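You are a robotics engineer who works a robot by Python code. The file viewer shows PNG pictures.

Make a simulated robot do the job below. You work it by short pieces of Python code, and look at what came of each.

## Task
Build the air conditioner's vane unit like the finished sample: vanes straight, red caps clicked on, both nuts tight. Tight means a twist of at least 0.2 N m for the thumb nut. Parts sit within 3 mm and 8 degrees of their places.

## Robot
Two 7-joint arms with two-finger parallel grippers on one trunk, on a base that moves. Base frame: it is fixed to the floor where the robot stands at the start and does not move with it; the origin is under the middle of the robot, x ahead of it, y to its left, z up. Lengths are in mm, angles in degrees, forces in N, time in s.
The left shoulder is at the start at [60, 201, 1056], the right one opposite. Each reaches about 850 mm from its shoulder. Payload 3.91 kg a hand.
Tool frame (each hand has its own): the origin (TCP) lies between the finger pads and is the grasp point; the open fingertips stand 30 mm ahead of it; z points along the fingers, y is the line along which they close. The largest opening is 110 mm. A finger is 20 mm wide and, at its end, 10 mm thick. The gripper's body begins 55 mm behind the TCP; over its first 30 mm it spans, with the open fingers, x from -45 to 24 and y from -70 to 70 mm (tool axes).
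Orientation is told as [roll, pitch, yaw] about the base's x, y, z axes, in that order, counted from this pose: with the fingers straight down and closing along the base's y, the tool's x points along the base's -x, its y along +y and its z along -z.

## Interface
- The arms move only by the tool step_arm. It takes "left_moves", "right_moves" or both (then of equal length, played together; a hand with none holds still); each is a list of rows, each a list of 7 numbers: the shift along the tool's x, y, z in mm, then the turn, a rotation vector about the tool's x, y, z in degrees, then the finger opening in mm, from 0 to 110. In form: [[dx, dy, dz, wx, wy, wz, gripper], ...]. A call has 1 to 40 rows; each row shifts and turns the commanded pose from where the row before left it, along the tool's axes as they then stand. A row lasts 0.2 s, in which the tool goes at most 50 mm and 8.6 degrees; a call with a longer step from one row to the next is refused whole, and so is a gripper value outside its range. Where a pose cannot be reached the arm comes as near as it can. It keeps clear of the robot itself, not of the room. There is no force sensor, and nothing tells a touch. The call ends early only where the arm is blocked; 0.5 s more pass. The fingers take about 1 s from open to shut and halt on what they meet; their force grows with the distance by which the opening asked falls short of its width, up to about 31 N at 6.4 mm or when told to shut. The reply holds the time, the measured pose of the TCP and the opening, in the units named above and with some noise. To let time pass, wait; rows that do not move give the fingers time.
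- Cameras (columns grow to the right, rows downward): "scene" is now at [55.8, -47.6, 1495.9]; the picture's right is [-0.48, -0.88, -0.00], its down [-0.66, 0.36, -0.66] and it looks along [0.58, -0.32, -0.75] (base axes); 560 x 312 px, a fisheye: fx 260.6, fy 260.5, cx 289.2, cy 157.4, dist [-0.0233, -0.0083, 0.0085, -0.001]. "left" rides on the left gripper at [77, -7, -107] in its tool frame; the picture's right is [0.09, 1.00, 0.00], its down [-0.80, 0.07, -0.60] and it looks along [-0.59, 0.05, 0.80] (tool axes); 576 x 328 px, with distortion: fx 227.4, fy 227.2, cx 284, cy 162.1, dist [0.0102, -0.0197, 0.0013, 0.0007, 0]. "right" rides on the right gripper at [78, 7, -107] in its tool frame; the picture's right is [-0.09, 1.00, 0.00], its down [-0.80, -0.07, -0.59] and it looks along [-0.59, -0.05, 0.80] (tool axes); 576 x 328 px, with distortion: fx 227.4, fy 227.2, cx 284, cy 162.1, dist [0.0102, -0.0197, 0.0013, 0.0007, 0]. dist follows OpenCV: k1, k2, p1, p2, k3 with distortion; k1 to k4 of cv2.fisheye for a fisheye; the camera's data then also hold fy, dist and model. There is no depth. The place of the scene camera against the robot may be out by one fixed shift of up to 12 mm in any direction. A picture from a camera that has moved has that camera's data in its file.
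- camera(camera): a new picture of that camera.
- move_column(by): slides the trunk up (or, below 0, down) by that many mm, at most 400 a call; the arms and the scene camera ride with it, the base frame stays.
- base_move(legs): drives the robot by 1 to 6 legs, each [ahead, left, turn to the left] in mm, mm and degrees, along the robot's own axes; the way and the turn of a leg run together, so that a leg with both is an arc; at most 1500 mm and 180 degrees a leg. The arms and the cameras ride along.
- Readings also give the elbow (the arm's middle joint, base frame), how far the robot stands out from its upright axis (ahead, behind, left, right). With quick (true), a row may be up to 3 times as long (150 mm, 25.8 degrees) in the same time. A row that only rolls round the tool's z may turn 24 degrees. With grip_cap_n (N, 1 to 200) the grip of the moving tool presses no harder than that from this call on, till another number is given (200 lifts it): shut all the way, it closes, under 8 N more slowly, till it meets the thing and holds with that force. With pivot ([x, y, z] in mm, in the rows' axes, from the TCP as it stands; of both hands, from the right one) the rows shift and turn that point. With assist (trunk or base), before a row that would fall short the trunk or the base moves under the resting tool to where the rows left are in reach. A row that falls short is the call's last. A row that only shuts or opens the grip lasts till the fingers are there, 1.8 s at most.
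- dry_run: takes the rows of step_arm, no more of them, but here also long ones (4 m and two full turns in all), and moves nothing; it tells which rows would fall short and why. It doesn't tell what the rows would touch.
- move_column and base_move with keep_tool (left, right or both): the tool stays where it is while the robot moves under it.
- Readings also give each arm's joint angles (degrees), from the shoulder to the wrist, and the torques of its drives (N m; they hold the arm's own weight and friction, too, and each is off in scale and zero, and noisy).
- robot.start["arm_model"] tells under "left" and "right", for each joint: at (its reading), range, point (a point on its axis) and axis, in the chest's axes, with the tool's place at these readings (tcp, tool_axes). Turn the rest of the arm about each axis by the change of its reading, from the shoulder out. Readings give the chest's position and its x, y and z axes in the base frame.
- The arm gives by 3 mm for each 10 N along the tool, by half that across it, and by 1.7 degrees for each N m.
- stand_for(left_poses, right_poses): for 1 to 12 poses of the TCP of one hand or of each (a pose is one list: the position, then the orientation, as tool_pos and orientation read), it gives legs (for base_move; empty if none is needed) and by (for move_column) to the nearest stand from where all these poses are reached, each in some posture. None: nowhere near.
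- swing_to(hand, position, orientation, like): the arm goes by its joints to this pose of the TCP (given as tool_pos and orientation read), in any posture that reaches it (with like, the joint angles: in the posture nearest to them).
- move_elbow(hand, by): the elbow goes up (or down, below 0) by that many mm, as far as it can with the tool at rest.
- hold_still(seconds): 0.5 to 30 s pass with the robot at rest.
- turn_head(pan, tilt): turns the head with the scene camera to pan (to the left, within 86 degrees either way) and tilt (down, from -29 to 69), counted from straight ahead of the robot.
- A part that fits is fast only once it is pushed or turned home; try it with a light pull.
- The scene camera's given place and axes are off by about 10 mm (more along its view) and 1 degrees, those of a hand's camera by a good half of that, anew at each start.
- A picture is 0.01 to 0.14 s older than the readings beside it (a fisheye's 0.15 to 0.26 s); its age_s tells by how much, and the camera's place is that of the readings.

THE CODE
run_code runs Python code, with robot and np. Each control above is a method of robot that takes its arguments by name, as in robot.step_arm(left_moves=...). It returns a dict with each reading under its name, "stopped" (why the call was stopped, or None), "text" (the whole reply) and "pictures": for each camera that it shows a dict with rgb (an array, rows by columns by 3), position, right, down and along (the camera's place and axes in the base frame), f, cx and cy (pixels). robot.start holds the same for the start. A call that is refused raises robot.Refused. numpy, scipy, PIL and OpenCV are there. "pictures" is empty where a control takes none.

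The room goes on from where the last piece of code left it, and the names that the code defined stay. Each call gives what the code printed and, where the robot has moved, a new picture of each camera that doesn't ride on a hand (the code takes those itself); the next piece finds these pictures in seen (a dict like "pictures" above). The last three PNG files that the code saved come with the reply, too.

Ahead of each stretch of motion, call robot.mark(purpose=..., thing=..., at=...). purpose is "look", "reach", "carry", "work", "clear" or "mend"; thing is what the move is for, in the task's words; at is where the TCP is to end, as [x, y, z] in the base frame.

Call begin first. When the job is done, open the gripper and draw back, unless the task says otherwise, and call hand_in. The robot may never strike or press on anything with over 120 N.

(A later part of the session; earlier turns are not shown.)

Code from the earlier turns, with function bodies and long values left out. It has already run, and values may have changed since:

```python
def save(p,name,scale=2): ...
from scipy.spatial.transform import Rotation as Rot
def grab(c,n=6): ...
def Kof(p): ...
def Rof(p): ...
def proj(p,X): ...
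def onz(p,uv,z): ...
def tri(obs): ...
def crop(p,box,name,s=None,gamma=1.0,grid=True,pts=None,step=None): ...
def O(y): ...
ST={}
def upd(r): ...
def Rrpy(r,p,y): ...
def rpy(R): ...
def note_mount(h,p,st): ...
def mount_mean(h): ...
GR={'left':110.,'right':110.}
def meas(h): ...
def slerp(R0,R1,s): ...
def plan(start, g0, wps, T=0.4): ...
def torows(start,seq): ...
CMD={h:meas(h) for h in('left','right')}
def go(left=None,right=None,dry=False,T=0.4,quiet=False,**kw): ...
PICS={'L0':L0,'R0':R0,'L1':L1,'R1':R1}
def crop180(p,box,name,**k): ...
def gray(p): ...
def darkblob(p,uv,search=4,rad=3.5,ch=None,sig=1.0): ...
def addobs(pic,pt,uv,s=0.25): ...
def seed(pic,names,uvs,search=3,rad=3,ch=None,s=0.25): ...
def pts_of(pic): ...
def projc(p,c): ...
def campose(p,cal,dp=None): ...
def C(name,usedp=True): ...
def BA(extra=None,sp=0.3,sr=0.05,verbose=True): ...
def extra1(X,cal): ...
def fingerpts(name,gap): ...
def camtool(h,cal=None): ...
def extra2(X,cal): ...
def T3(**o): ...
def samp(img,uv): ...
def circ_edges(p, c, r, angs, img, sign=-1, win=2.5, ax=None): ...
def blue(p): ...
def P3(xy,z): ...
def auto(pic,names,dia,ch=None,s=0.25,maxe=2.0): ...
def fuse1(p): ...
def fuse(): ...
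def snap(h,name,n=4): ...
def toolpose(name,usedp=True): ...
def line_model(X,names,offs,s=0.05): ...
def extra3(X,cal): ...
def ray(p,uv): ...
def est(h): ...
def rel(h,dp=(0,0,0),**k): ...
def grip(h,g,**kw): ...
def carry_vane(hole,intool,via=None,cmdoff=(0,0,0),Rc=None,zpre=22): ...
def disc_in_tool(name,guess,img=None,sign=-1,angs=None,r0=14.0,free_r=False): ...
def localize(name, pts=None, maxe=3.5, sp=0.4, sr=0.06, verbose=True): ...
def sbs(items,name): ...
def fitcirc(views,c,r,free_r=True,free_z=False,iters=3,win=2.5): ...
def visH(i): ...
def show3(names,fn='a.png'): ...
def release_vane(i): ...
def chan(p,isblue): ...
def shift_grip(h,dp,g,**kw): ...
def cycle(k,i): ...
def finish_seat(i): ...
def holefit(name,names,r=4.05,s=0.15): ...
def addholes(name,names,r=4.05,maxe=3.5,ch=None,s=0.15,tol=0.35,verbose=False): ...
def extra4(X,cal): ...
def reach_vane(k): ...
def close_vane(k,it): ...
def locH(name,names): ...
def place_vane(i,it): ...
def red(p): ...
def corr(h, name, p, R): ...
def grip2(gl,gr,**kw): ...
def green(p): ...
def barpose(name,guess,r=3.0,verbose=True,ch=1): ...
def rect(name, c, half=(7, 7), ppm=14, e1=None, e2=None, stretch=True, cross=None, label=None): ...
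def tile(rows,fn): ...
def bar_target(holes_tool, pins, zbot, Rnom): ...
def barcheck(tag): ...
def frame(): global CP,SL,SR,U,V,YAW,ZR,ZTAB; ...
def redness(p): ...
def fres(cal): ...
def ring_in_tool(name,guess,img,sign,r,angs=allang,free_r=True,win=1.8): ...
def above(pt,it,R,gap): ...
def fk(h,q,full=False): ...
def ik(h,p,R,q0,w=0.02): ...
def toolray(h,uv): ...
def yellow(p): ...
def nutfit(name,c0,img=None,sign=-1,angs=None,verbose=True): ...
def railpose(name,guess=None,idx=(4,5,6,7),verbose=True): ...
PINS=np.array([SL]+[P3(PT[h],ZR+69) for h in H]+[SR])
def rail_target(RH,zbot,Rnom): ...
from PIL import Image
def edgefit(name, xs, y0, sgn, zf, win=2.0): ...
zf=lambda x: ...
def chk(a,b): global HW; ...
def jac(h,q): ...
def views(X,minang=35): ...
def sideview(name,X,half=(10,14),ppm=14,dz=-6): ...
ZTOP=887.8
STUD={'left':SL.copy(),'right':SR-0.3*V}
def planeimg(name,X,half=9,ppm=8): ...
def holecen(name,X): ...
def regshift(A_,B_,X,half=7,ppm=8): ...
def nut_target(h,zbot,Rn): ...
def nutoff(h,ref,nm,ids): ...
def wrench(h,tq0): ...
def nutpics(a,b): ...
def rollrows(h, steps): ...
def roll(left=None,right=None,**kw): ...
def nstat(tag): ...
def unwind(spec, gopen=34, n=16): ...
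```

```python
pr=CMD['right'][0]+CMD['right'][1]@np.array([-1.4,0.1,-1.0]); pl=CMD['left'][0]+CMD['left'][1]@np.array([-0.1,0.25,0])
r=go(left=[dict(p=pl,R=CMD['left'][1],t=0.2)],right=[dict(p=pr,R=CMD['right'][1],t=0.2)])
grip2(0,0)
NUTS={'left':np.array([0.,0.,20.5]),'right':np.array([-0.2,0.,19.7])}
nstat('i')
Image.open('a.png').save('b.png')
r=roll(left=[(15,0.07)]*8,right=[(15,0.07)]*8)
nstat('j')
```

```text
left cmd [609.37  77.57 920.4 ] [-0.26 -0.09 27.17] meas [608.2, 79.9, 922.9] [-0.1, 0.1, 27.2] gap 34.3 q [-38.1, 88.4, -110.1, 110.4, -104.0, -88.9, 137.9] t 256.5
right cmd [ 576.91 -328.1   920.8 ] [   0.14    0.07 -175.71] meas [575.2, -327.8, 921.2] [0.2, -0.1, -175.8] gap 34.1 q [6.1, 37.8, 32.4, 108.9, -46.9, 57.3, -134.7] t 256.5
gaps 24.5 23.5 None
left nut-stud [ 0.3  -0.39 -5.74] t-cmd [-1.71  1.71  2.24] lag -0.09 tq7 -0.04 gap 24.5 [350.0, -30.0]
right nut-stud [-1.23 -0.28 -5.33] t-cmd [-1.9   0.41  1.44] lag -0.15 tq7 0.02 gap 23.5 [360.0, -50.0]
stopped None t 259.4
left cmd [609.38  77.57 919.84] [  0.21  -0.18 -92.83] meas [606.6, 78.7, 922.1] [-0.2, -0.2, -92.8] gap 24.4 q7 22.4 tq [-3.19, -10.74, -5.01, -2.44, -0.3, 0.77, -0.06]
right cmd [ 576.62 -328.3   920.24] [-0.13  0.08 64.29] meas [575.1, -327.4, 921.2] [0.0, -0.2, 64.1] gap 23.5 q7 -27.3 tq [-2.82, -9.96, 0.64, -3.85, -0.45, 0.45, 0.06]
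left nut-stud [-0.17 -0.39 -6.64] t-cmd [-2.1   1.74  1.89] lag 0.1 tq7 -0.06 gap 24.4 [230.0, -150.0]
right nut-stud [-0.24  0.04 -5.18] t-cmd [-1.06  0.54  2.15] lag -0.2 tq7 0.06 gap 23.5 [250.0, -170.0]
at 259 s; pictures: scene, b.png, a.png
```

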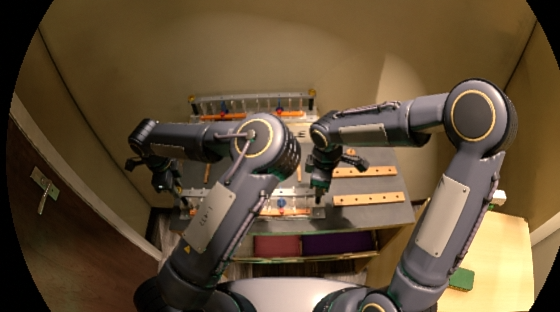

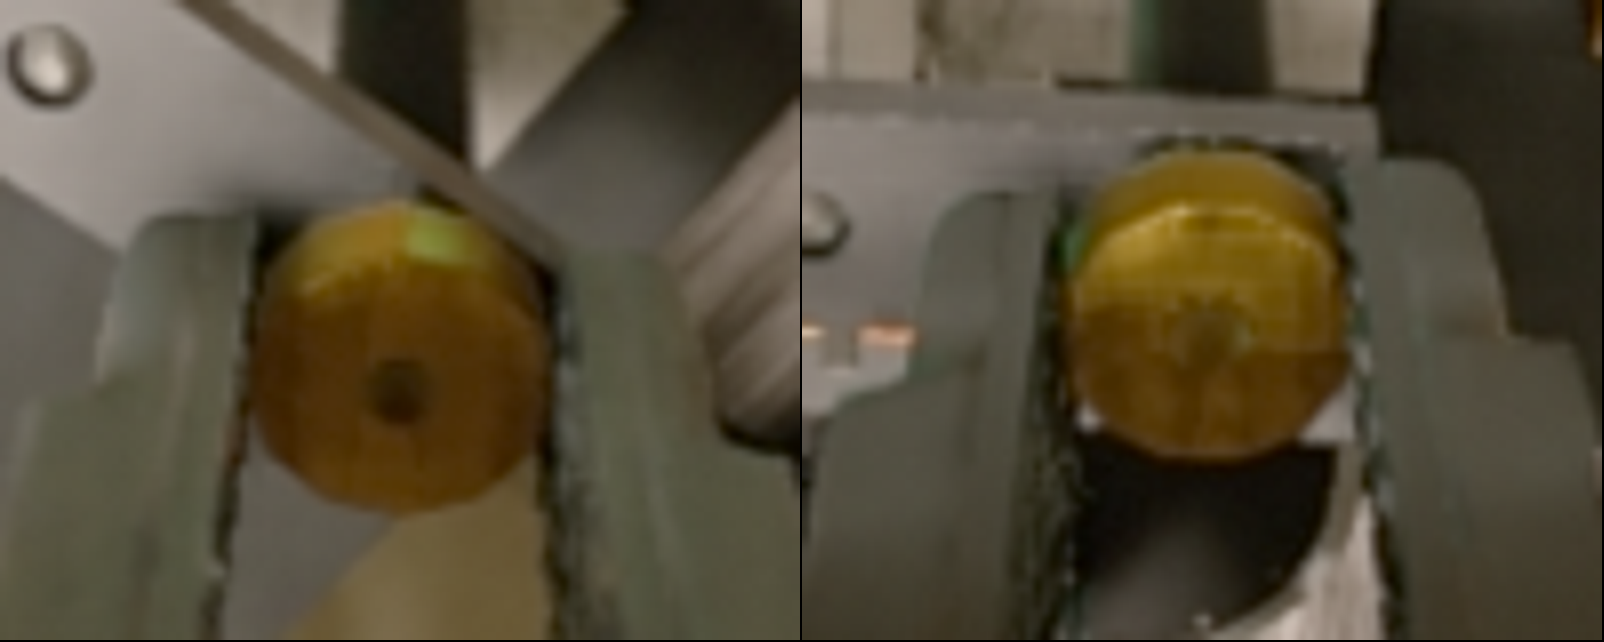

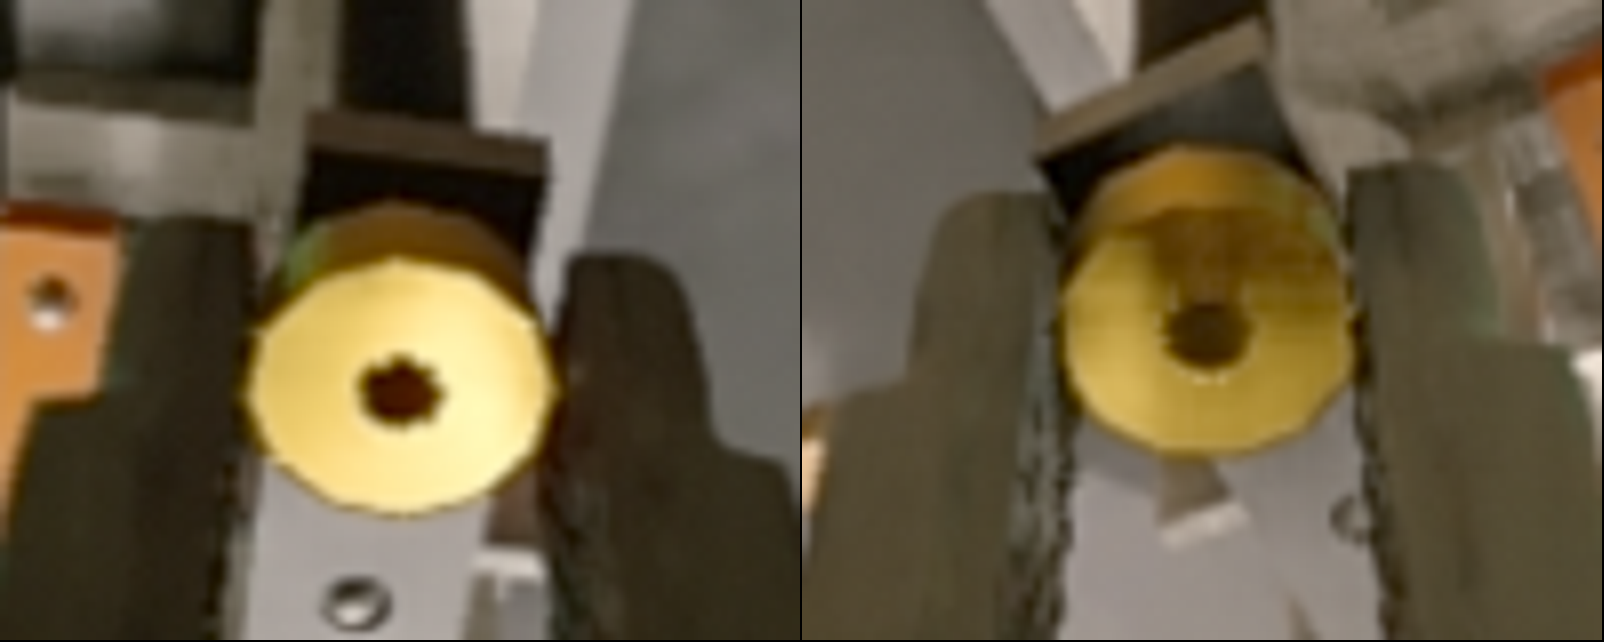

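```python
r=roll(left=[(15,0.06)]*6,right=[(15,0.06)]*6)
nstat('k')
```

```text
stopped None t 261.0
left cmd [609.38  77.56 919.48] [  0.18   0.21 177.17] meas [608.6, 78.9, 922.3] [0.2, 0.0, 177.0] gap 23.1 q7 -60.8 tq [-2.58, -9.73, -4.26, -2.86, -0.56, 0.83, -0.07]
right cmd [ 576.53 -328.03  919.88] [ -0.08  -0.13 -25.71] meas [575.1, -327.6, 920.9] [0.2, -0.2, -25.7] gap 23.5 q7 49.8 tq [-2.17, -8.73, -0.48, -3.09, -0.25, 0.87, 0.06]
left nut-stud [ 1.04 -0.41 -6.02] t-cmd [-0.98  1.74  2.87] lag -0.2 tq7 -0.07 gap 23.1 [140.0, -240.0]
right nut-stud [-0.16 -0.21 -6.4 ] t-cmd [-1.06  0.37  1.29] lag -0.0 tq7 0.06 gap 23.5 [170.0, -260.0]
at 261 s; pictures: scene, a.png
```

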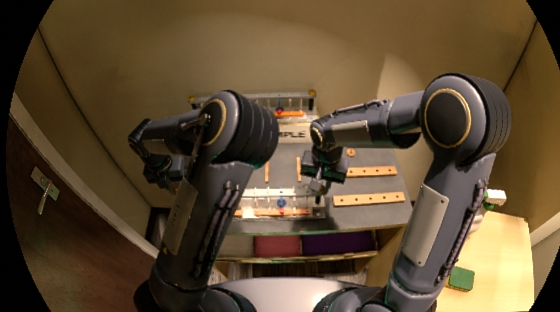

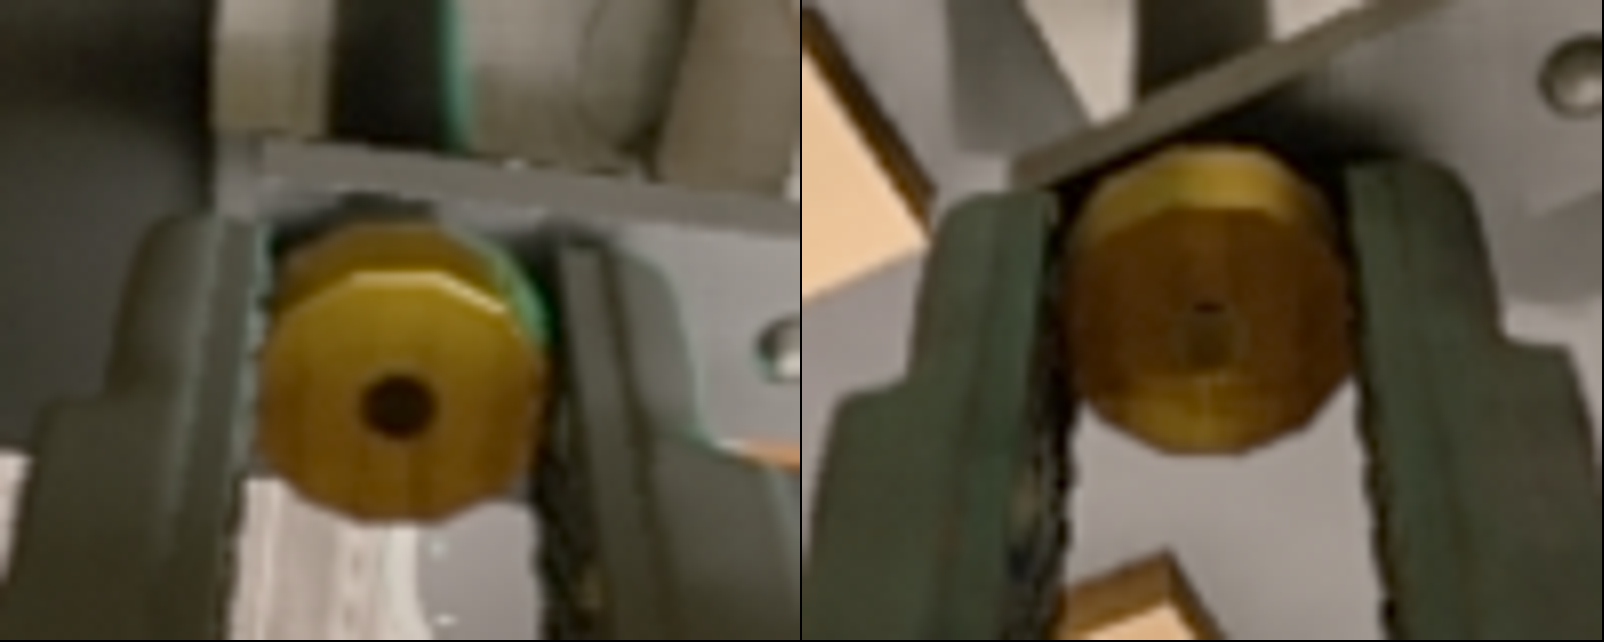

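```python
NUTS['left']=np.array([-0.9,0.,20.0])
r=roll(left=[(6,0.02)]*4,right=[(15,0.06)]*4)
nstat('l')
```

```text
stopped None t 262.1
left cmd [609.28  77.2  919.4 ] [  0.08   0.26 153.17] meas [608.5, 78.5, 922.3] [0.2, 0.2, 152.6] gap 23.1 q7 -81.5 tq [-2.37, -9.13, -4.07, -2.16, -0.84, 0.37, -0.07]
right cmd [ 576.7  -327.92  919.64] [  0.07  -0.14 -85.71] meas [574.9, -327.6, 920.7] [0.4, 0.1, -85.8] gap 23.5 q7 98.3 tq [-2.9, -8.12, -0.77, -4.69, -0.05, -0.1, 0.09]
left nut-stud [ 0.45 -0.35 -5.93] t-cmd [-0.71  1.74  2.55] lag -0.53 tq7 -0.07 gap 23.1 [120.0, -270.0]
right nut-stud [-0.72 -0.65 -6.97] t-cmd [-1.66 -0.1   0.97] lag -0.1 tq7 0.09 gap 23.5 [110.0, -320.0]
at 262 s; pictures: scene, a.png
```

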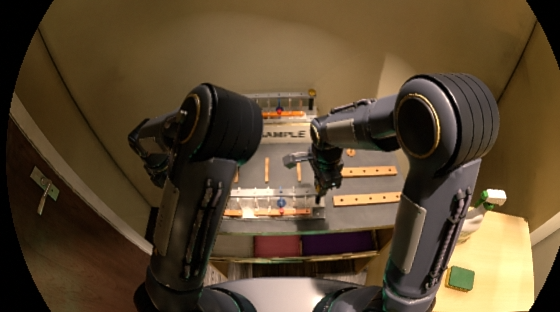

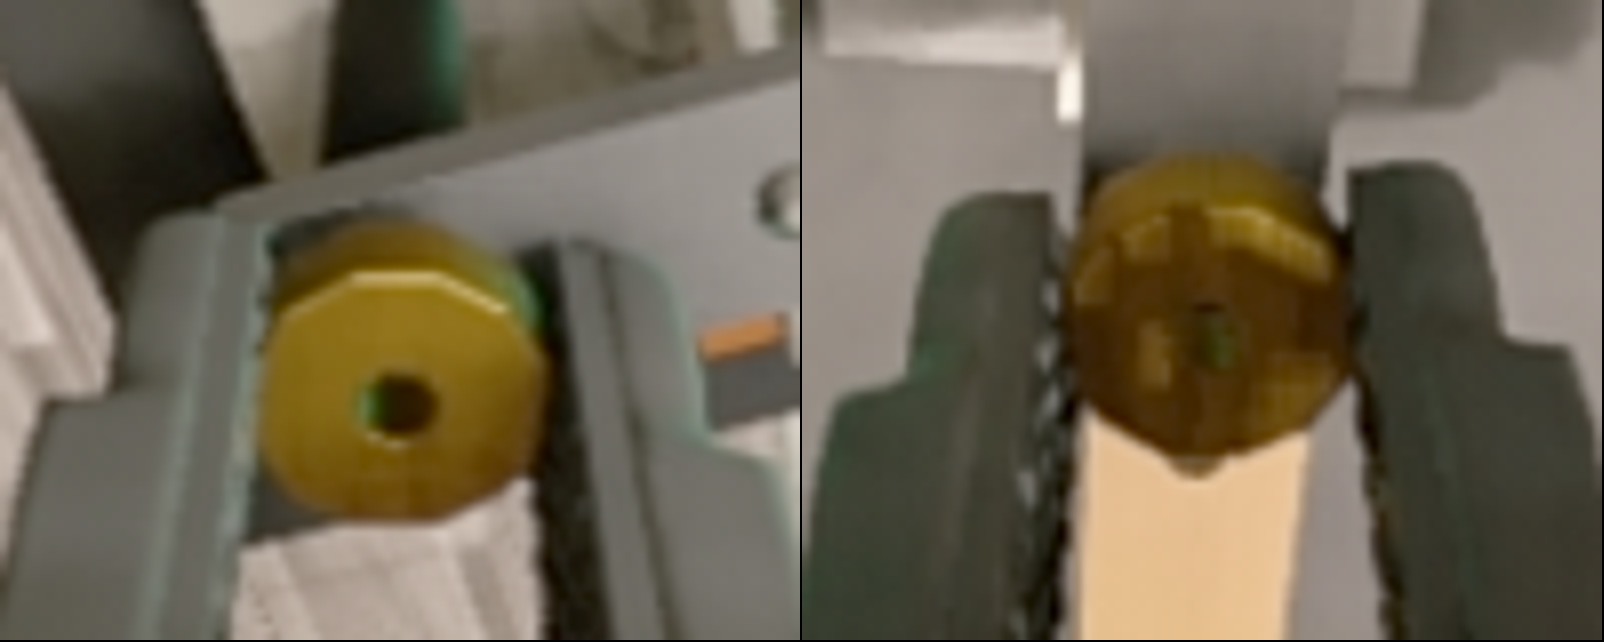

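```python
r=roll(left=[(12,0.04)]*5,right=[(9,0.03)]*5)
nstat('m')
```

```text
stopped None t 263.7
left cmd [608.53  76.71 919.2 ] [-0.19  0.2  93.17] meas [607.0, 78.9, 921.7] [-0.3, 0.3, 92.6] gap 23.1 q7 -130.4 tq [-2.1, -7.89, -3.02, -2.74, -0.84, 0.19, -0.06]
right cmd [ 576.84 -327.97  919.49] [   0.15   -0.04 -130.71] meas [574.3, -327.1, 920.9] [0.3, 0.2, -130.9] gap 23.5 q7 133.1 tq [-2.47, -8.08, -1.1, -4.47, -0.01, -0.08, -0.02]
left nut-stud [-0.07 -0.24 -6.16] t-cmd [-1.3   1.9   2.52] lag -0.56 tq7 -0.06 gap 23.1 [60.0, -330.0]
right nut-stud [-1.05  0.5  -6.75] t-cmd [-1.97  1.16  1.33] lag -0.17 tq7 -0.02 gap 23.5 [70.0, -360.0]
at 264 s; pictures: scene, a.png
```

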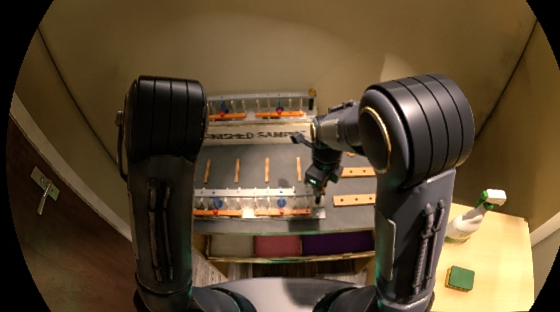

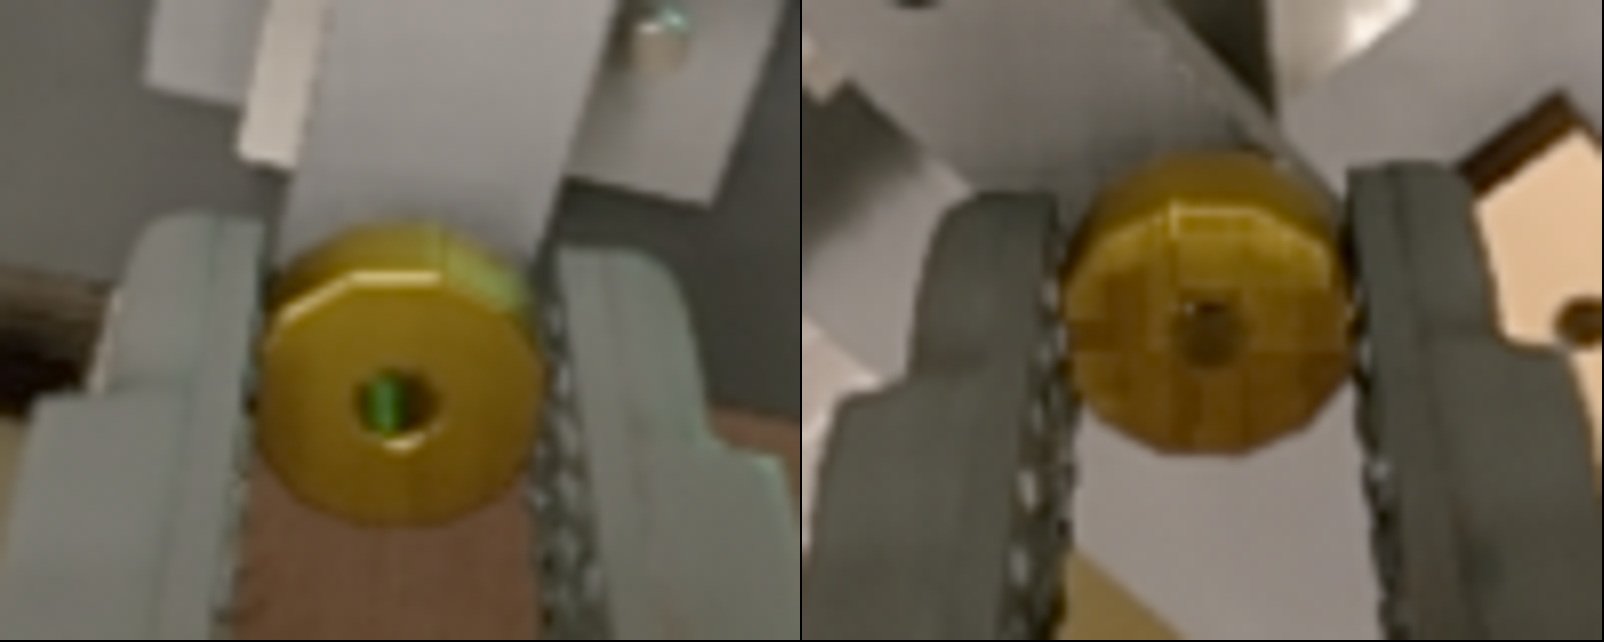

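```python
r=roll(left=[(10,0.03)]*4,right=[(10,0.03)]*4)
nstat('n')
```

```text
stopped None t 264.9
left cmd [607.94  76.89 919.08] [-0.27  0.04 53.17] meas [607.3, 78.6, 921.5] [-0.2, -0.1, 52.6] gap 23.1 q7 -161.2 tq [-2.46, -7.41, -1.97, -2.6, -0.63, -0.16, -0.06]
right cmd [ 576.91 -328.09  919.37] [   0.14    0.06 -170.71] meas [574.3, -327.0, 920.8] [0.1, 0.1, -171.0] gap 23.5 q7 161.1 tq [-3.31, -7.97, -2.39, -4.43, 0.08, -0.06, 0.05]
left nut-stud [ 0.03 -0.29 -6.58] t-cmd [-1.2   1.7   2.22] lag -0.56 tq7 -0.06 gap 23.1 [20.0, -360.0]
right nut-stud [-0.93 -0.43 -6.96] t-cmd [-1.74  0.25  1.24] lag -0.19 tq7 0.05 gap 23.5 [40.0, -360.0]
at 265 s; pictures: scene, a.png
```

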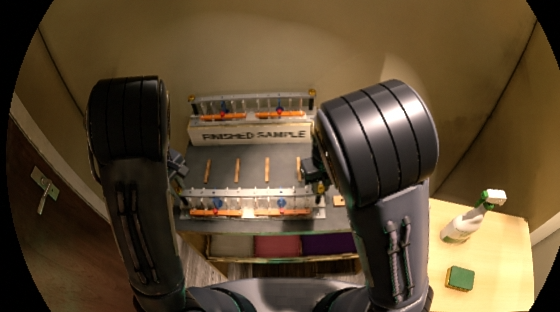

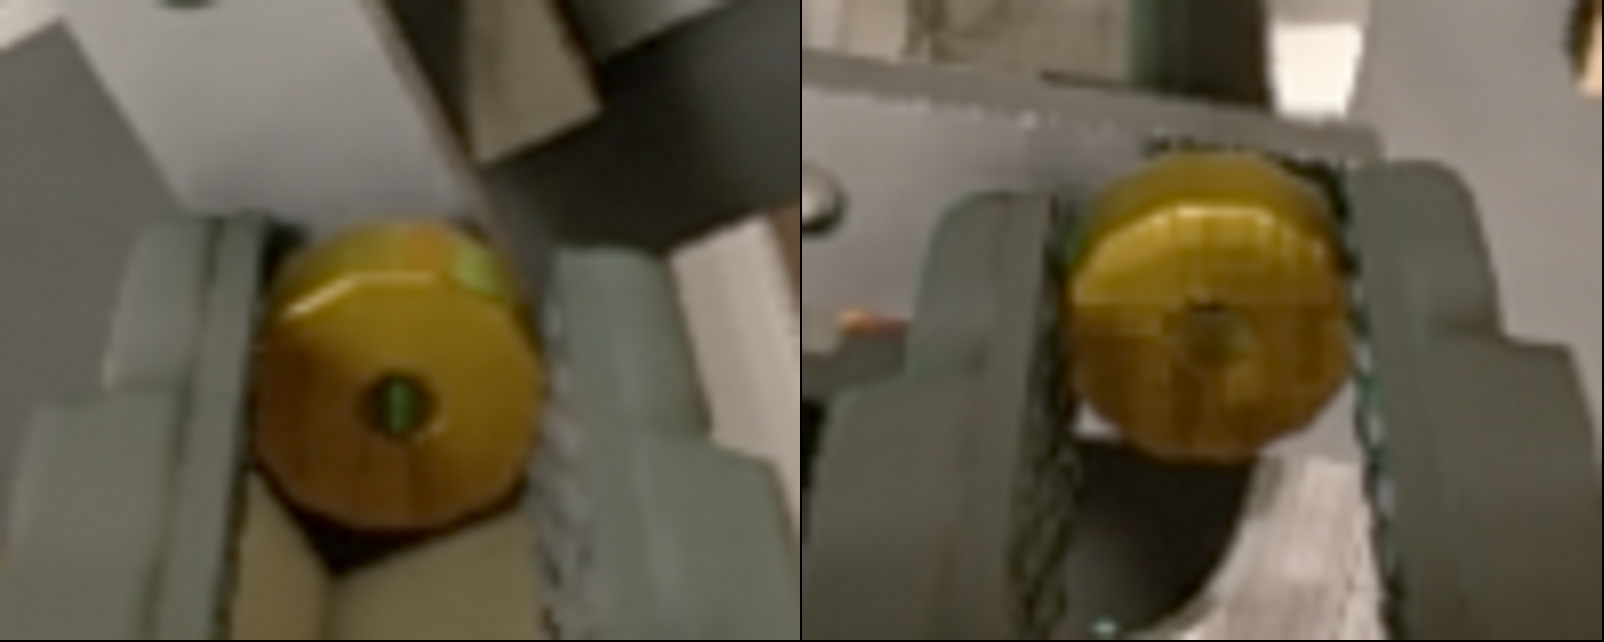

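```python
def locrail(nm,ids):
    # camera shift (dx,dy,dz) from several rail holes, registered with the first view
    ref='aL' if PICS[nm]['cam']=='left' else 'aR'
    c=np.array(C(nm)['position']); A_=[];b_=[]
    for i in ids:
        X=np.r_[PINS[i][:2],ZTOP]; uv=proj(C(nm),X).ravel()
        if not(10<uv[0]<566 and 10<uv[1]<205): continue
        d,m=regshift(ref,nm,X)
        if m<0.8: continue
        k=(X-c)[:2]/(c[2]-X[2])
        A_+=[[1,0,k[0]],[0,1,k[1]]]; b_+=[-d[0],-d[1]]
    if len(b_)<6: return None
    s=np.linalg.lstsq(np.array(A_),np.array(b_),rcond=None)[0]
    return s,len(b_)//2
for nm in ['aR','bR','cR','dR','eR','fR','gR','hR','iR','jR','kR','lR','mR','nR']:
    try:
        addholes(nm,['RF1','RF2','RK1','RK2','RK3','RK4'],r=4.5); localize(nm,verbose=False)
    except Exception as e: pass
    t,R=toolpose(nm); s=locrail(nm,[10,9,8,7,6]); print(nm,t.round(2),round(rpy(R)[2]),None if s is None else ((t+s[0]).round(2),s[1]))
for nm in ['aL','bL','cL','dL','eL','fL','gL','hL','iL','jL','kL','lL','mL','nL']:
    t,R=toolpose(nm); s=locrail(nm,[1,2,3,4,5]); print(nm,t.round(2),round(rpy(R)[2]),None if s is None else ((t+s[0]).round(2),s[1]))
```

```text
aR [ 577.59 -327.59  949.87] -155 (array([ 577.59, -327.59,  949.87]), 5)
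bR [ 573.63 -327.18  929.92] -155 (array([ 573.79, -327.29,  929.76]), 4)
cR [ 574.83 -327.35  926.03] -155 (array([ 575.02, -327.15,  925.88]), 4)
dR [ 575.21 -326.94  923.52] 115 None
eR [ 576.78 -326.67  923.49] 49 None
fR [ 576.59 -328.39  922.57] -71 None
gR [ 574.69 -327.64  921.95] -176 (array([ 574.97, -327.07,  922.54]), 5)
hR [ 577.42 -327.31  920.31] -176 (array([ 577.46, -326.98,  920.17]), 5)
iR [ 575.64 -327.04  921.86] -176 (array([ 575.8 , -326.7 ,  922.01]), 5)
jR [ 576.   -327.51  922.22] 64 None
kR [ 575.77 -327.61  921.28] -26 None
lR [ 575.67 -327.97  920.88] -86 None
mR [ 575.31 -327.21  920.95] -131 None
nR [ 575.75 -327.2   921.05] -171 (array([ 575.92, -327.01,  921.05]), 5)
aL [606.96  79.81 952.2 ] 15 (array([606.96,  79.81, 952.2 ]), 5)
bL [608.88  79.24 932.11] 15 (array([608.96,  79.69, 932.69]), 5)
cL [607.93  79.36 927.62] 15 (array([608.18,  79.09, 928.13]), 4)
dL [606.22  79.05 925.77] -75 None
eL [606.05  79.62 924.61] -141 None
fL [605.88  81.31 924.57] 99 None
gL [607.84  79.98 923.74] 57 None
hL [607.51  79.78 922.27] 27 (array([607.29,  79.42, 922.51]), 3)
iL [607.67  79.28 922.63] 27 (array([607.54,  79.49, 923.12]), 3)
jL [607.28  79.31 921.73] -93 None
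kL [608.4   79.3  922.35] 177 None
lL [608.57  78.94 921.95] 153 None
mL [607.23  78.61 921.72] 93 None
nL [606.74  78.58 921.29] 53 None
at 265 s; pictures: none, as the robot has not moved
```

```python
unwind({'left':(330,[609.3,77.4,919.6]),'right':(330,[577.2,-327.9,920.3])},n=14)
nstat('o')
```

```text
stopped None t 268.8
left cmd [609.3  77.4 919.6] [-0.26 -0.11 23.17] meas [606.6, 78.3, 921.3] [0.2, -0.3, 23.4] gap 34.1 q [-38.1, 89.3, -109.7, 110.6, -103.2, -88.6, 134.3] tq [-4.58, -12.36, -5.13, -2.04, -0.03, 0.17, -0.02]
right cmd [ 577.2 -327.9  920.3] [  0.09   0.12 159.29] meas [574.6, -327.6, 921.8] [0.2, 0.0, 159.5] gap 34.0 q [1.2, 36.5, 25.6, 109.3, -43.3, 54.0, -112.8] tq [-3.55, -10.64, 3.64, -4.59, 0.01, 0.13, 0.0]
left nut-stud [ 0.59 -0.14 -6.5 ] t-cmd [-2.25  1.53  1.77] lag 0.29 tq7 -0.02 gap 34.1 [350.0, -40.0]
right nut-stud [-1.08 -0.14 -6.09] t-cmd [-2.07  0.29  1.18] lag 0.18 tq7 0.0 gap 34.0 [350.0, -70.0]
at 269 s; pictures: scene, a.png
```

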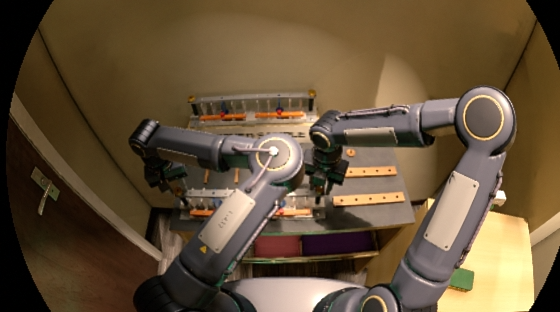

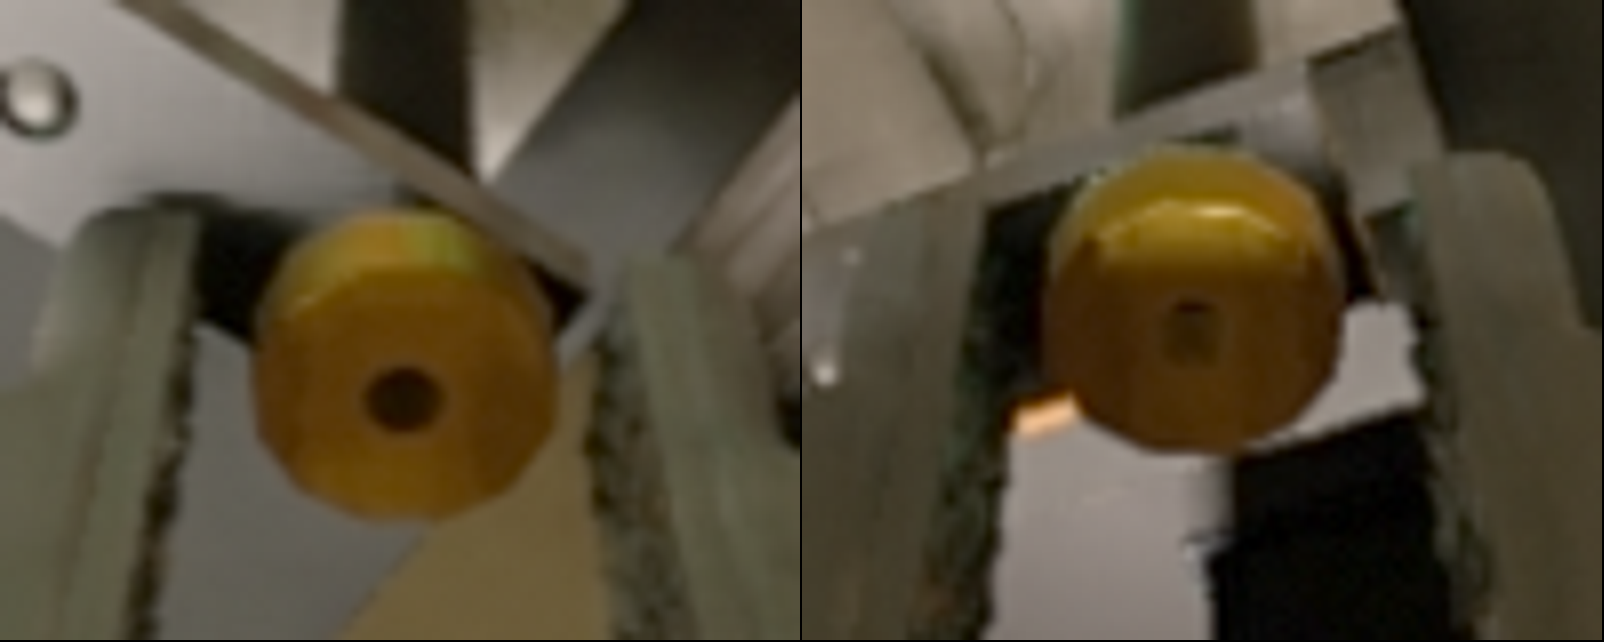

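```python
pr=CMD['right'][0]+CMD['right'][1]@np.array([0,-1.0,0]); pl=CMD['left'][0]+CMD['left'][1]@np.array([-0.2,0.3,0])
r=go(left=[dict(p=pl,R=CMD['left'][1],t=0.2)],right=[dict(p=pr,R=CMD['right'][1],t=0.2)])
grip2(0,0)
NUTS={'left':np.array([0.,0.,20.0]),'right':np.array([0,0.,20.0])}
r=roll(left=[(15,0.04)]*5,right=[(15,0.04)]*5)
nstat('p')
```

```text
left cmd [609.37  77.75 919.6 ] [-0.26 -0.11 23.17] meas [607.1, 80.4, 921.7] [0.1, -0.3, 23.2] gap 34.1 q [-38.1, 89.1, -109.7, 110.5, -103.3, -88.6, 134.0] t 269.5
right cmd [ 577.55 -326.96  920.3 ] [  0.09   0.12 159.29] meas [574.4, -328.0, 921.4] [0.2, -0.2, 159.2] gap 34.0 q [1.1, 36.6, 25.5, 109.2, -43.2, 54.1, -112.6] t 269.5
gaps 24.6 24.5 None
stopped None t 271.9
left cmd [609.37  77.75 919.4 ] [  0.04  -0.27 -51.83] meas [607.2, 78.6, 920.6] [0.1, -0.3, -52.2] gap 24.5 q7 60.3 tq [-3.3, -10.94, -4.48, -0.62, -0.69, 0.56, -0.09]
right cmd [ 577.55 -326.97  920.1 ] [-0.1   0.12 84.29] meas [576.8, -326.3, 920.5] [-0.1, -0.1, 83.9] gap 24.6 q7 -45.3 tq [-3.34, -10.72, 1.36, -3.74, -0.2, 0.98, 0.0]
left nut-stud [ 0.17 -0.41 -6.85] t-cmd [-1.96  1.53  1.63] lag -0.38 tq7 -0.09 gap 24.5 [270.0, -110.0]
right nut-stud [ 0.92  1.26 -7.38] t-cmd [-0.75  0.69  0.4 ] lag -0.44 tq7 0.0 gap 24.6 [270.0, -150.0]
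at 272 s; pictures: scene, a.png
```

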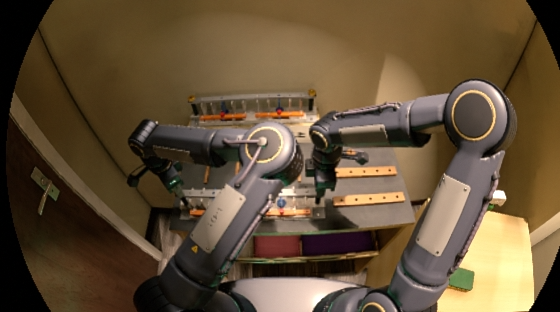

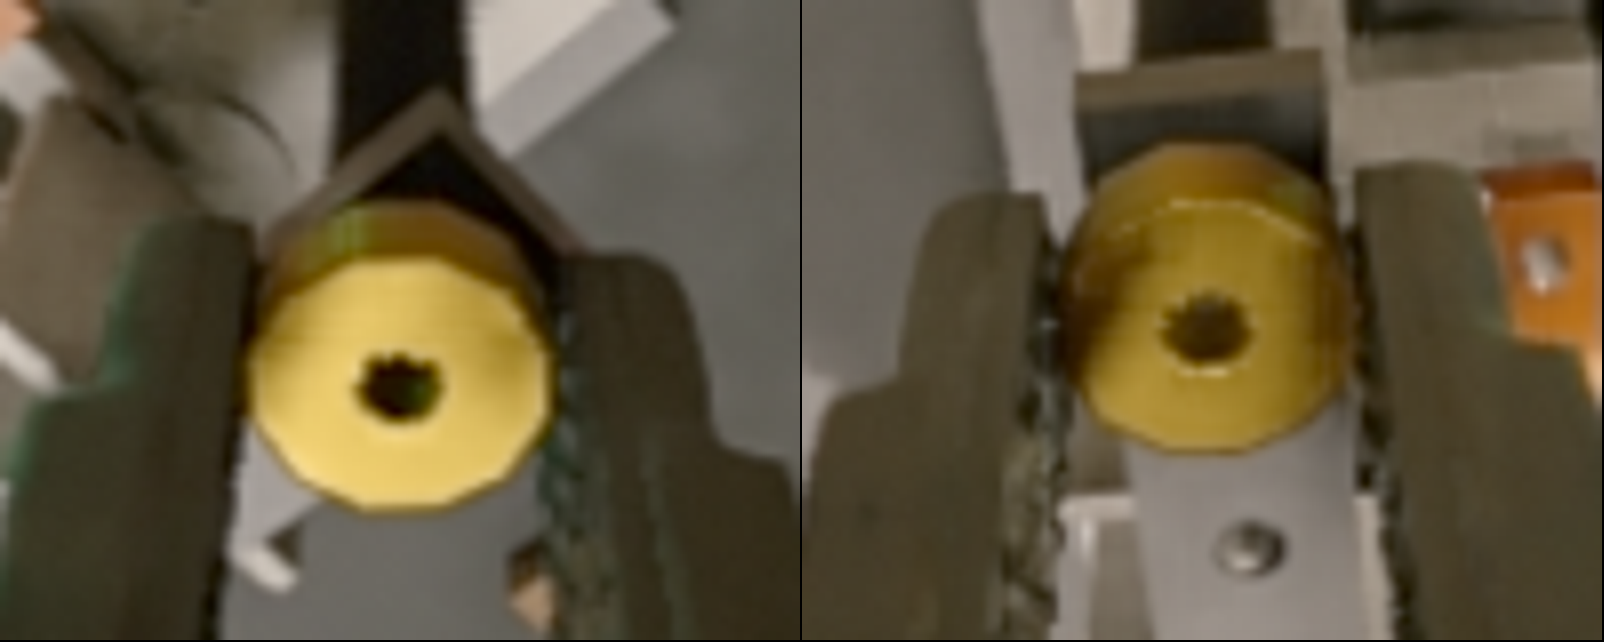

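```python
r=roll(left=[(12.5,0.03)]*4,right=[(12.5,0.03)]*4)
nstat('q')
```

```text
stopped None t 273.0
left cmd [609.37  77.75 919.28] [   0.23   -0.15 -101.83] meas [606.9, 78.6, 920.4] [0.1, -0.1, -102.3] gap 24.5 q7 13.0 tq [-3.63, -10.92, -4.86, -2.2, -0.34, 0.76, -0.07]
right cmd [ 577.55 -326.97  919.98] [-0.16  0.   34.29] meas [577.2, -326.8, 920.5] [-0.1, -0.2, 34.1] gap 24.5 q7 -1.9 tq [-4.07, -10.65, 1.95, -3.89, 0.27, 0.77, 0.06]
left nut-stud [-0.01 -0.25 -6.79] t-cmd [-2.04  1.63  1.8 ] lag -0.42 tq7 -0.07 gap 24.5 [220.0, -160.0]
right nut-stud [ 0.31  0.4  -7.5 ] t-cmd [-1.4  -0.11  0.39] lag -0.2 tq7 0.06 gap 24.5 [220.0, -200.0]
at 273 s; pictures: scene, a.png
```

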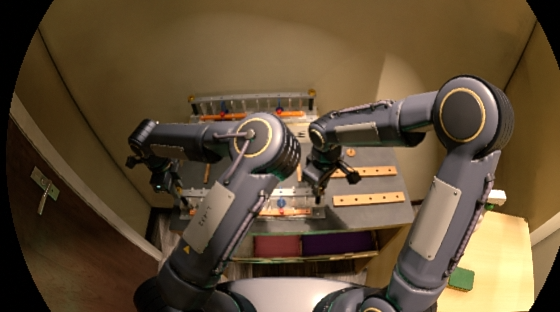

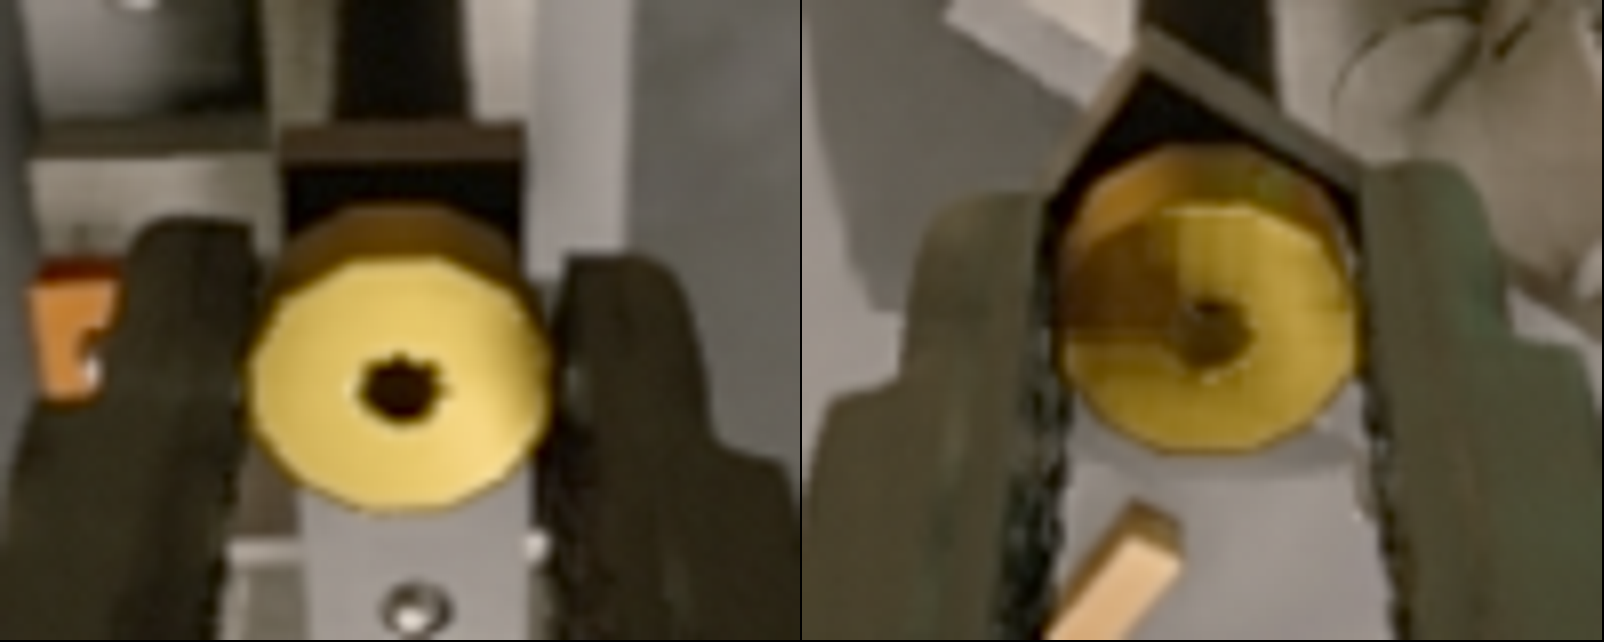

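```python
def tq7(h): return ST[h+'_joint torques'][6]*(-1 if h=='left' else 1)
def room(h): return ST[h+" joints allow a turn about the tool's z of"][0]
act=['left','right']; k=0
while act and k<4:
    r=roll(**{h:[(11,0.03 if h=='left' else (0.15 if k==0 else 0.03))]*4 for h in act})
    nstat('r%d'%k); k+=1
    if any(tq7(h)>0.16 or abs(ST[h+'_finger_gap']-24.5)>0.5 for h in act): break
    act=[h for h in act if room(h)>=70]
```

```text
stopped None t 274.3
left cmd [609.37  77.75 919.16] [   0.27    0.05 -145.83] meas [607.0, 78.8, 920.4] [-0.1, -0.2, -146.2] gap 24.4 q7 -27.8 tq [-3.42, -9.83, -4.87, -3.6, 0.12, 0.73, -0.07]
right cmd [ 577.55 -326.97  919.38] [-0.11 -0.1  -9.71] meas [574.9, -327.2, 920.3] [-0.1, -0.1, -10.0] gap 23.1 q7 35.4 tq [-3.62, -10.06, 0.41, -6.04, -0.28, -0.16, 0.06]
left nut-stud [-1.03 -0.26 -6.66] t-cmd [-2.93  1.54  2.05] lag -0.32 tq7 -0.07 gap 24.4 [180.0, -210.0]
right nut-stud [-1.34  0.28 -7.16] t-cmd [-2.97 -0.19  1.33] lag -0.18 tq7 0.06 gap 23.1 [180.0, -240.0]
at 274 s; pictures: scene, a.png
```

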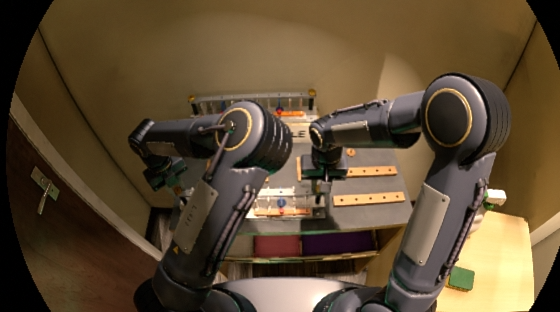

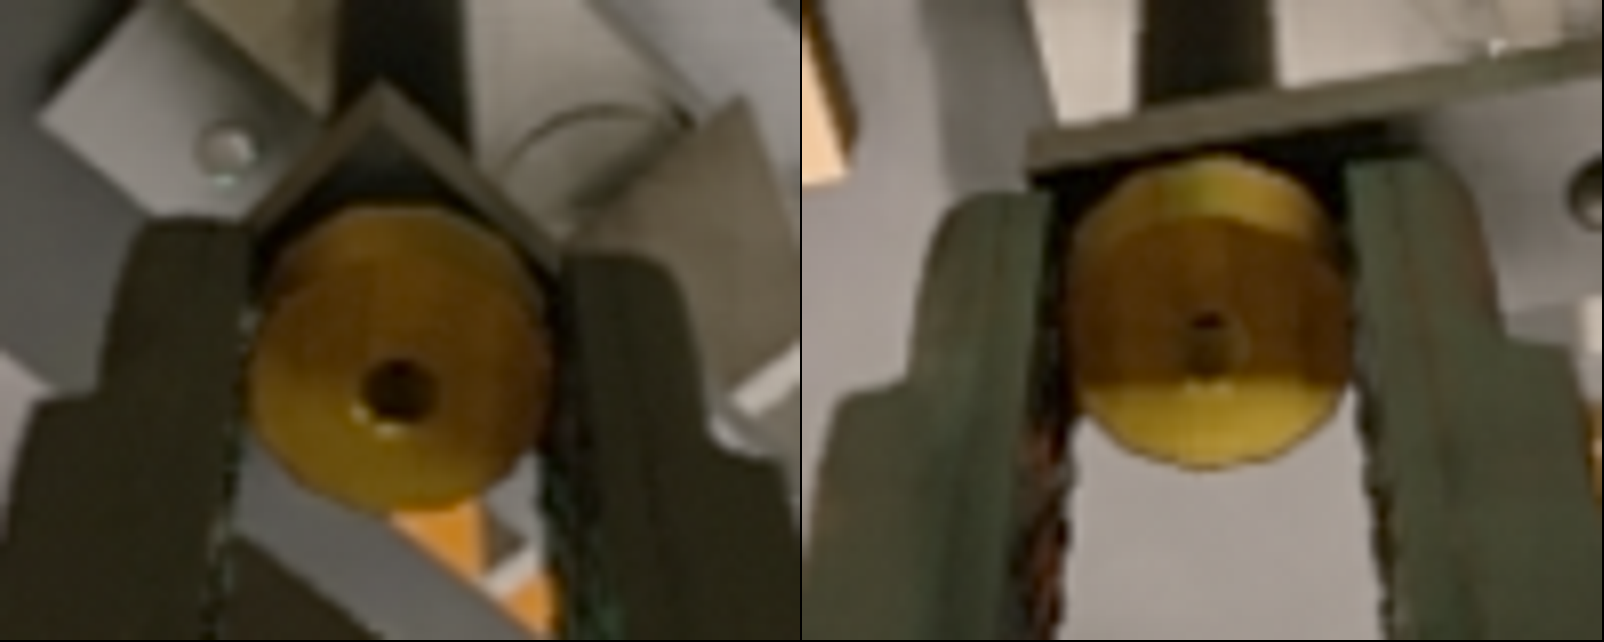

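```python
NUTS['right']=np.array([-0.7,0,20.])
r=roll(left=[(11,0.03)]*4,right=[(3,0.0)]*4)
nstat('s')
```

```text
stopped None t 275.4
left cmd [609.37  77.75 919.04] [  0.16   0.23 170.17] meas [608.3, 79.8, 920.7] [0.2, 0.3, 169.8] gap 23.1 q7 -67.6 tq [-2.38, -9.3, -4.4, -2.23, -0.77, 0.58, -0.01]
right cmd [ 577.59 -326.83  919.38] [ -0.09  -0.13 -21.71] meas [575.0, -327.1, 920.3] [-0.2, 0.1, -22.1] gap 23.1 q7 45.4 tq [-3.63, -10.07, -0.1, -6.51, -0.26, -0.17, 0.04]
left nut-stud [ 1.2   0.11 -6.65] t-cmd [-0.96  2.06  2.18] lag -0.42 tq7 -0.01 gap 23.1 [130.0, -250.0]
right nut-stud [-0.68 -0.33 -7.48] t-cmd [-2.89 -0.66  1.01] lag -0.36 tq7 0.04 gap 23.1 [170.0, -250.0]
at 275 s; pictures: scene, a.png
```

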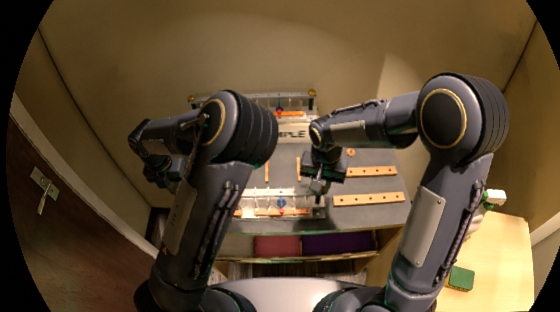

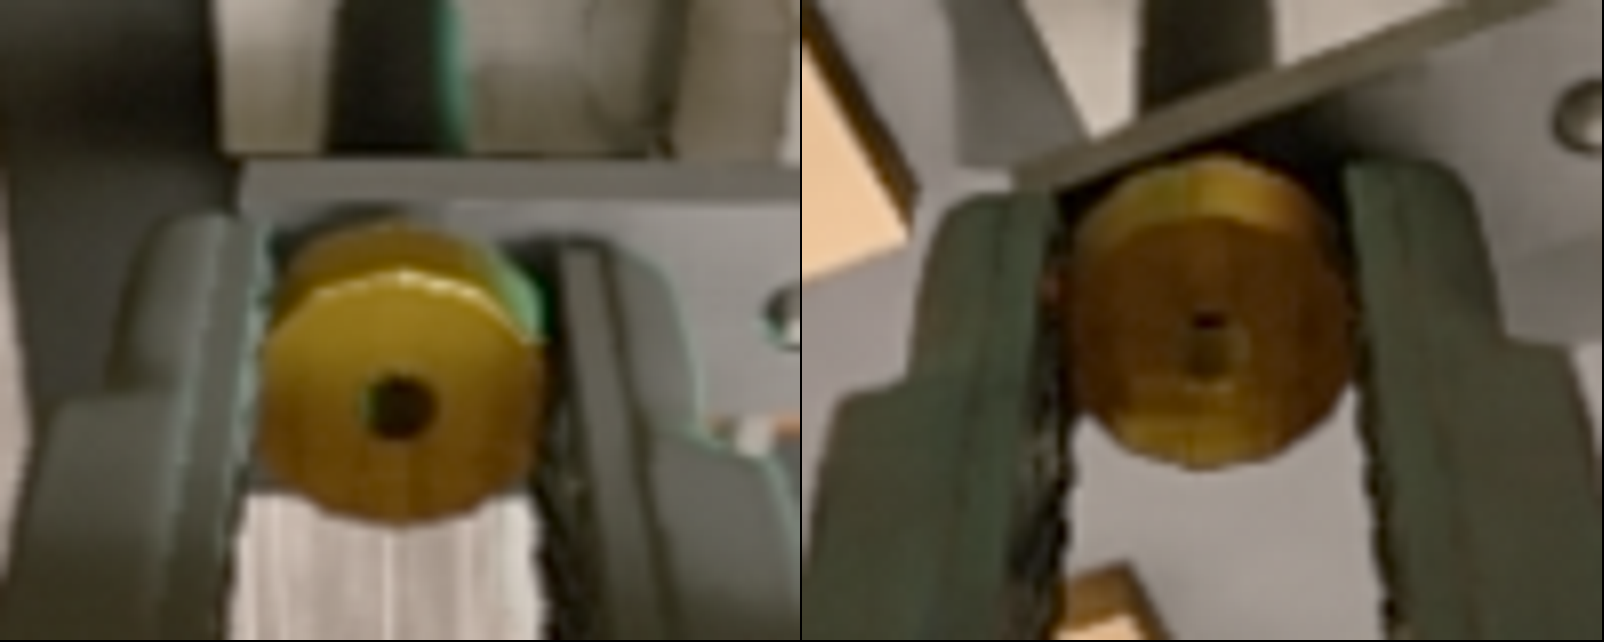

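```python
NUTS['left']=np.array([-0.9,0,20.])
act=['left','right']; k=0
while act and k<3:
    r=roll(**{h:[((12.5 if h=='left' else 11),0.03)]*4 for h in act})
    nstat('t%d'%k); k+=1
    if any(tq7(h)>0.16 for h in act): break
    act=[h for h in act if room(h)>=70]
```

```text
stopped None t 276.5
left cmd [608.93  77.13 918.92] [ -0.07   0.27 120.17] meas [606.9, 79.2, 920.4] [-0.2, 0.3, 119.6] gap 23.1 q7 -110.1 tq [-2.79, -8.02, -3.86, -3.11, -0.77, 0.5, -0.06]
right cmd [ 577.96 -326.45  919.26] [  0.02  -0.15 -65.71] meas [575.4, -326.8, 920.1] [-0.1, 0.2, -66.0] gap 23.1 q7 80.8 tq [-3.72, -11.34, -0.88, -6.6, -0.26, -0.36, 0.07]
left nut-stud [ 0.31  0.24 -7.23] t-cmd [-0.99  2.    1.72] lag -0.57 tq7 -0.06 gap 23.1 [80.0, -300.0]
right nut-stud [-0.14  0.75 -8.24] t-cmd [-2.32  0.26  0.37] lag -0.24 tq7 0.07 gap 23.1 [130.0, -300.0]
stopped None t 277.8
left cmd [608.18  77.06 918.8 ] [-0.25  0.12 70.17] meas [606.2, 78.3, 920.1] [-0.2, 0.2, 69.6] gap 23.1 q7 -149.5 tq [-2.58, -8.3, -2.93, -5.06, -0.55, 0.54, -0.05]
right cmd [ 578.48 -326.43  919.14] [   0.12   -0.09 -109.71] meas [575.8, -327.4, 921.0] [-0.1, 0.0, -109.9] gap 23.1 q7 115.2 tq [-3.91, -9.19, -0.26, -5.43, 0.03, 0.32, 0.03]
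left nut-stud [-0.5  -0.2  -7.21] t-cmd [-1.69  1.61  1.87] lag -0.57 tq7 -0.05 gap 23.1 [30.0, -350.0]
right nut-stud [-0.32  0.11 -7.33] t-cmd [-2.54 -0.31  1.41] lag -0.14 tq7 0.03 gap 23.1 [90.0, -340.0]
stopped None t 279.0
right cmd [ 578.87 -326.78  919.02] [   0.15    0.02 -153.71] meas [576.2, -327.8, 920.9] [-0.2, 0.0, -153.9] gap 23.1 q7 148.4 tq [-4.09, -9.27, -1.65, -5.32, 0.25, 0.25, 0.03]
left nut-stud [-0.49 -0.19 -7.17] t-cmd [-1.69  1.63  1.91] lag -0.66 tq7 -0.02 gap 23.1 [30.0, -350.0]
right nut-stud [-0.52 -0.13 -7.79] t-cmd [-2.78 -0.62  1.06] lag -0.18 tq7 0.03 gap 23.1 [50.0, -360.0]
at 279 s; pictures: scene, a.png
```

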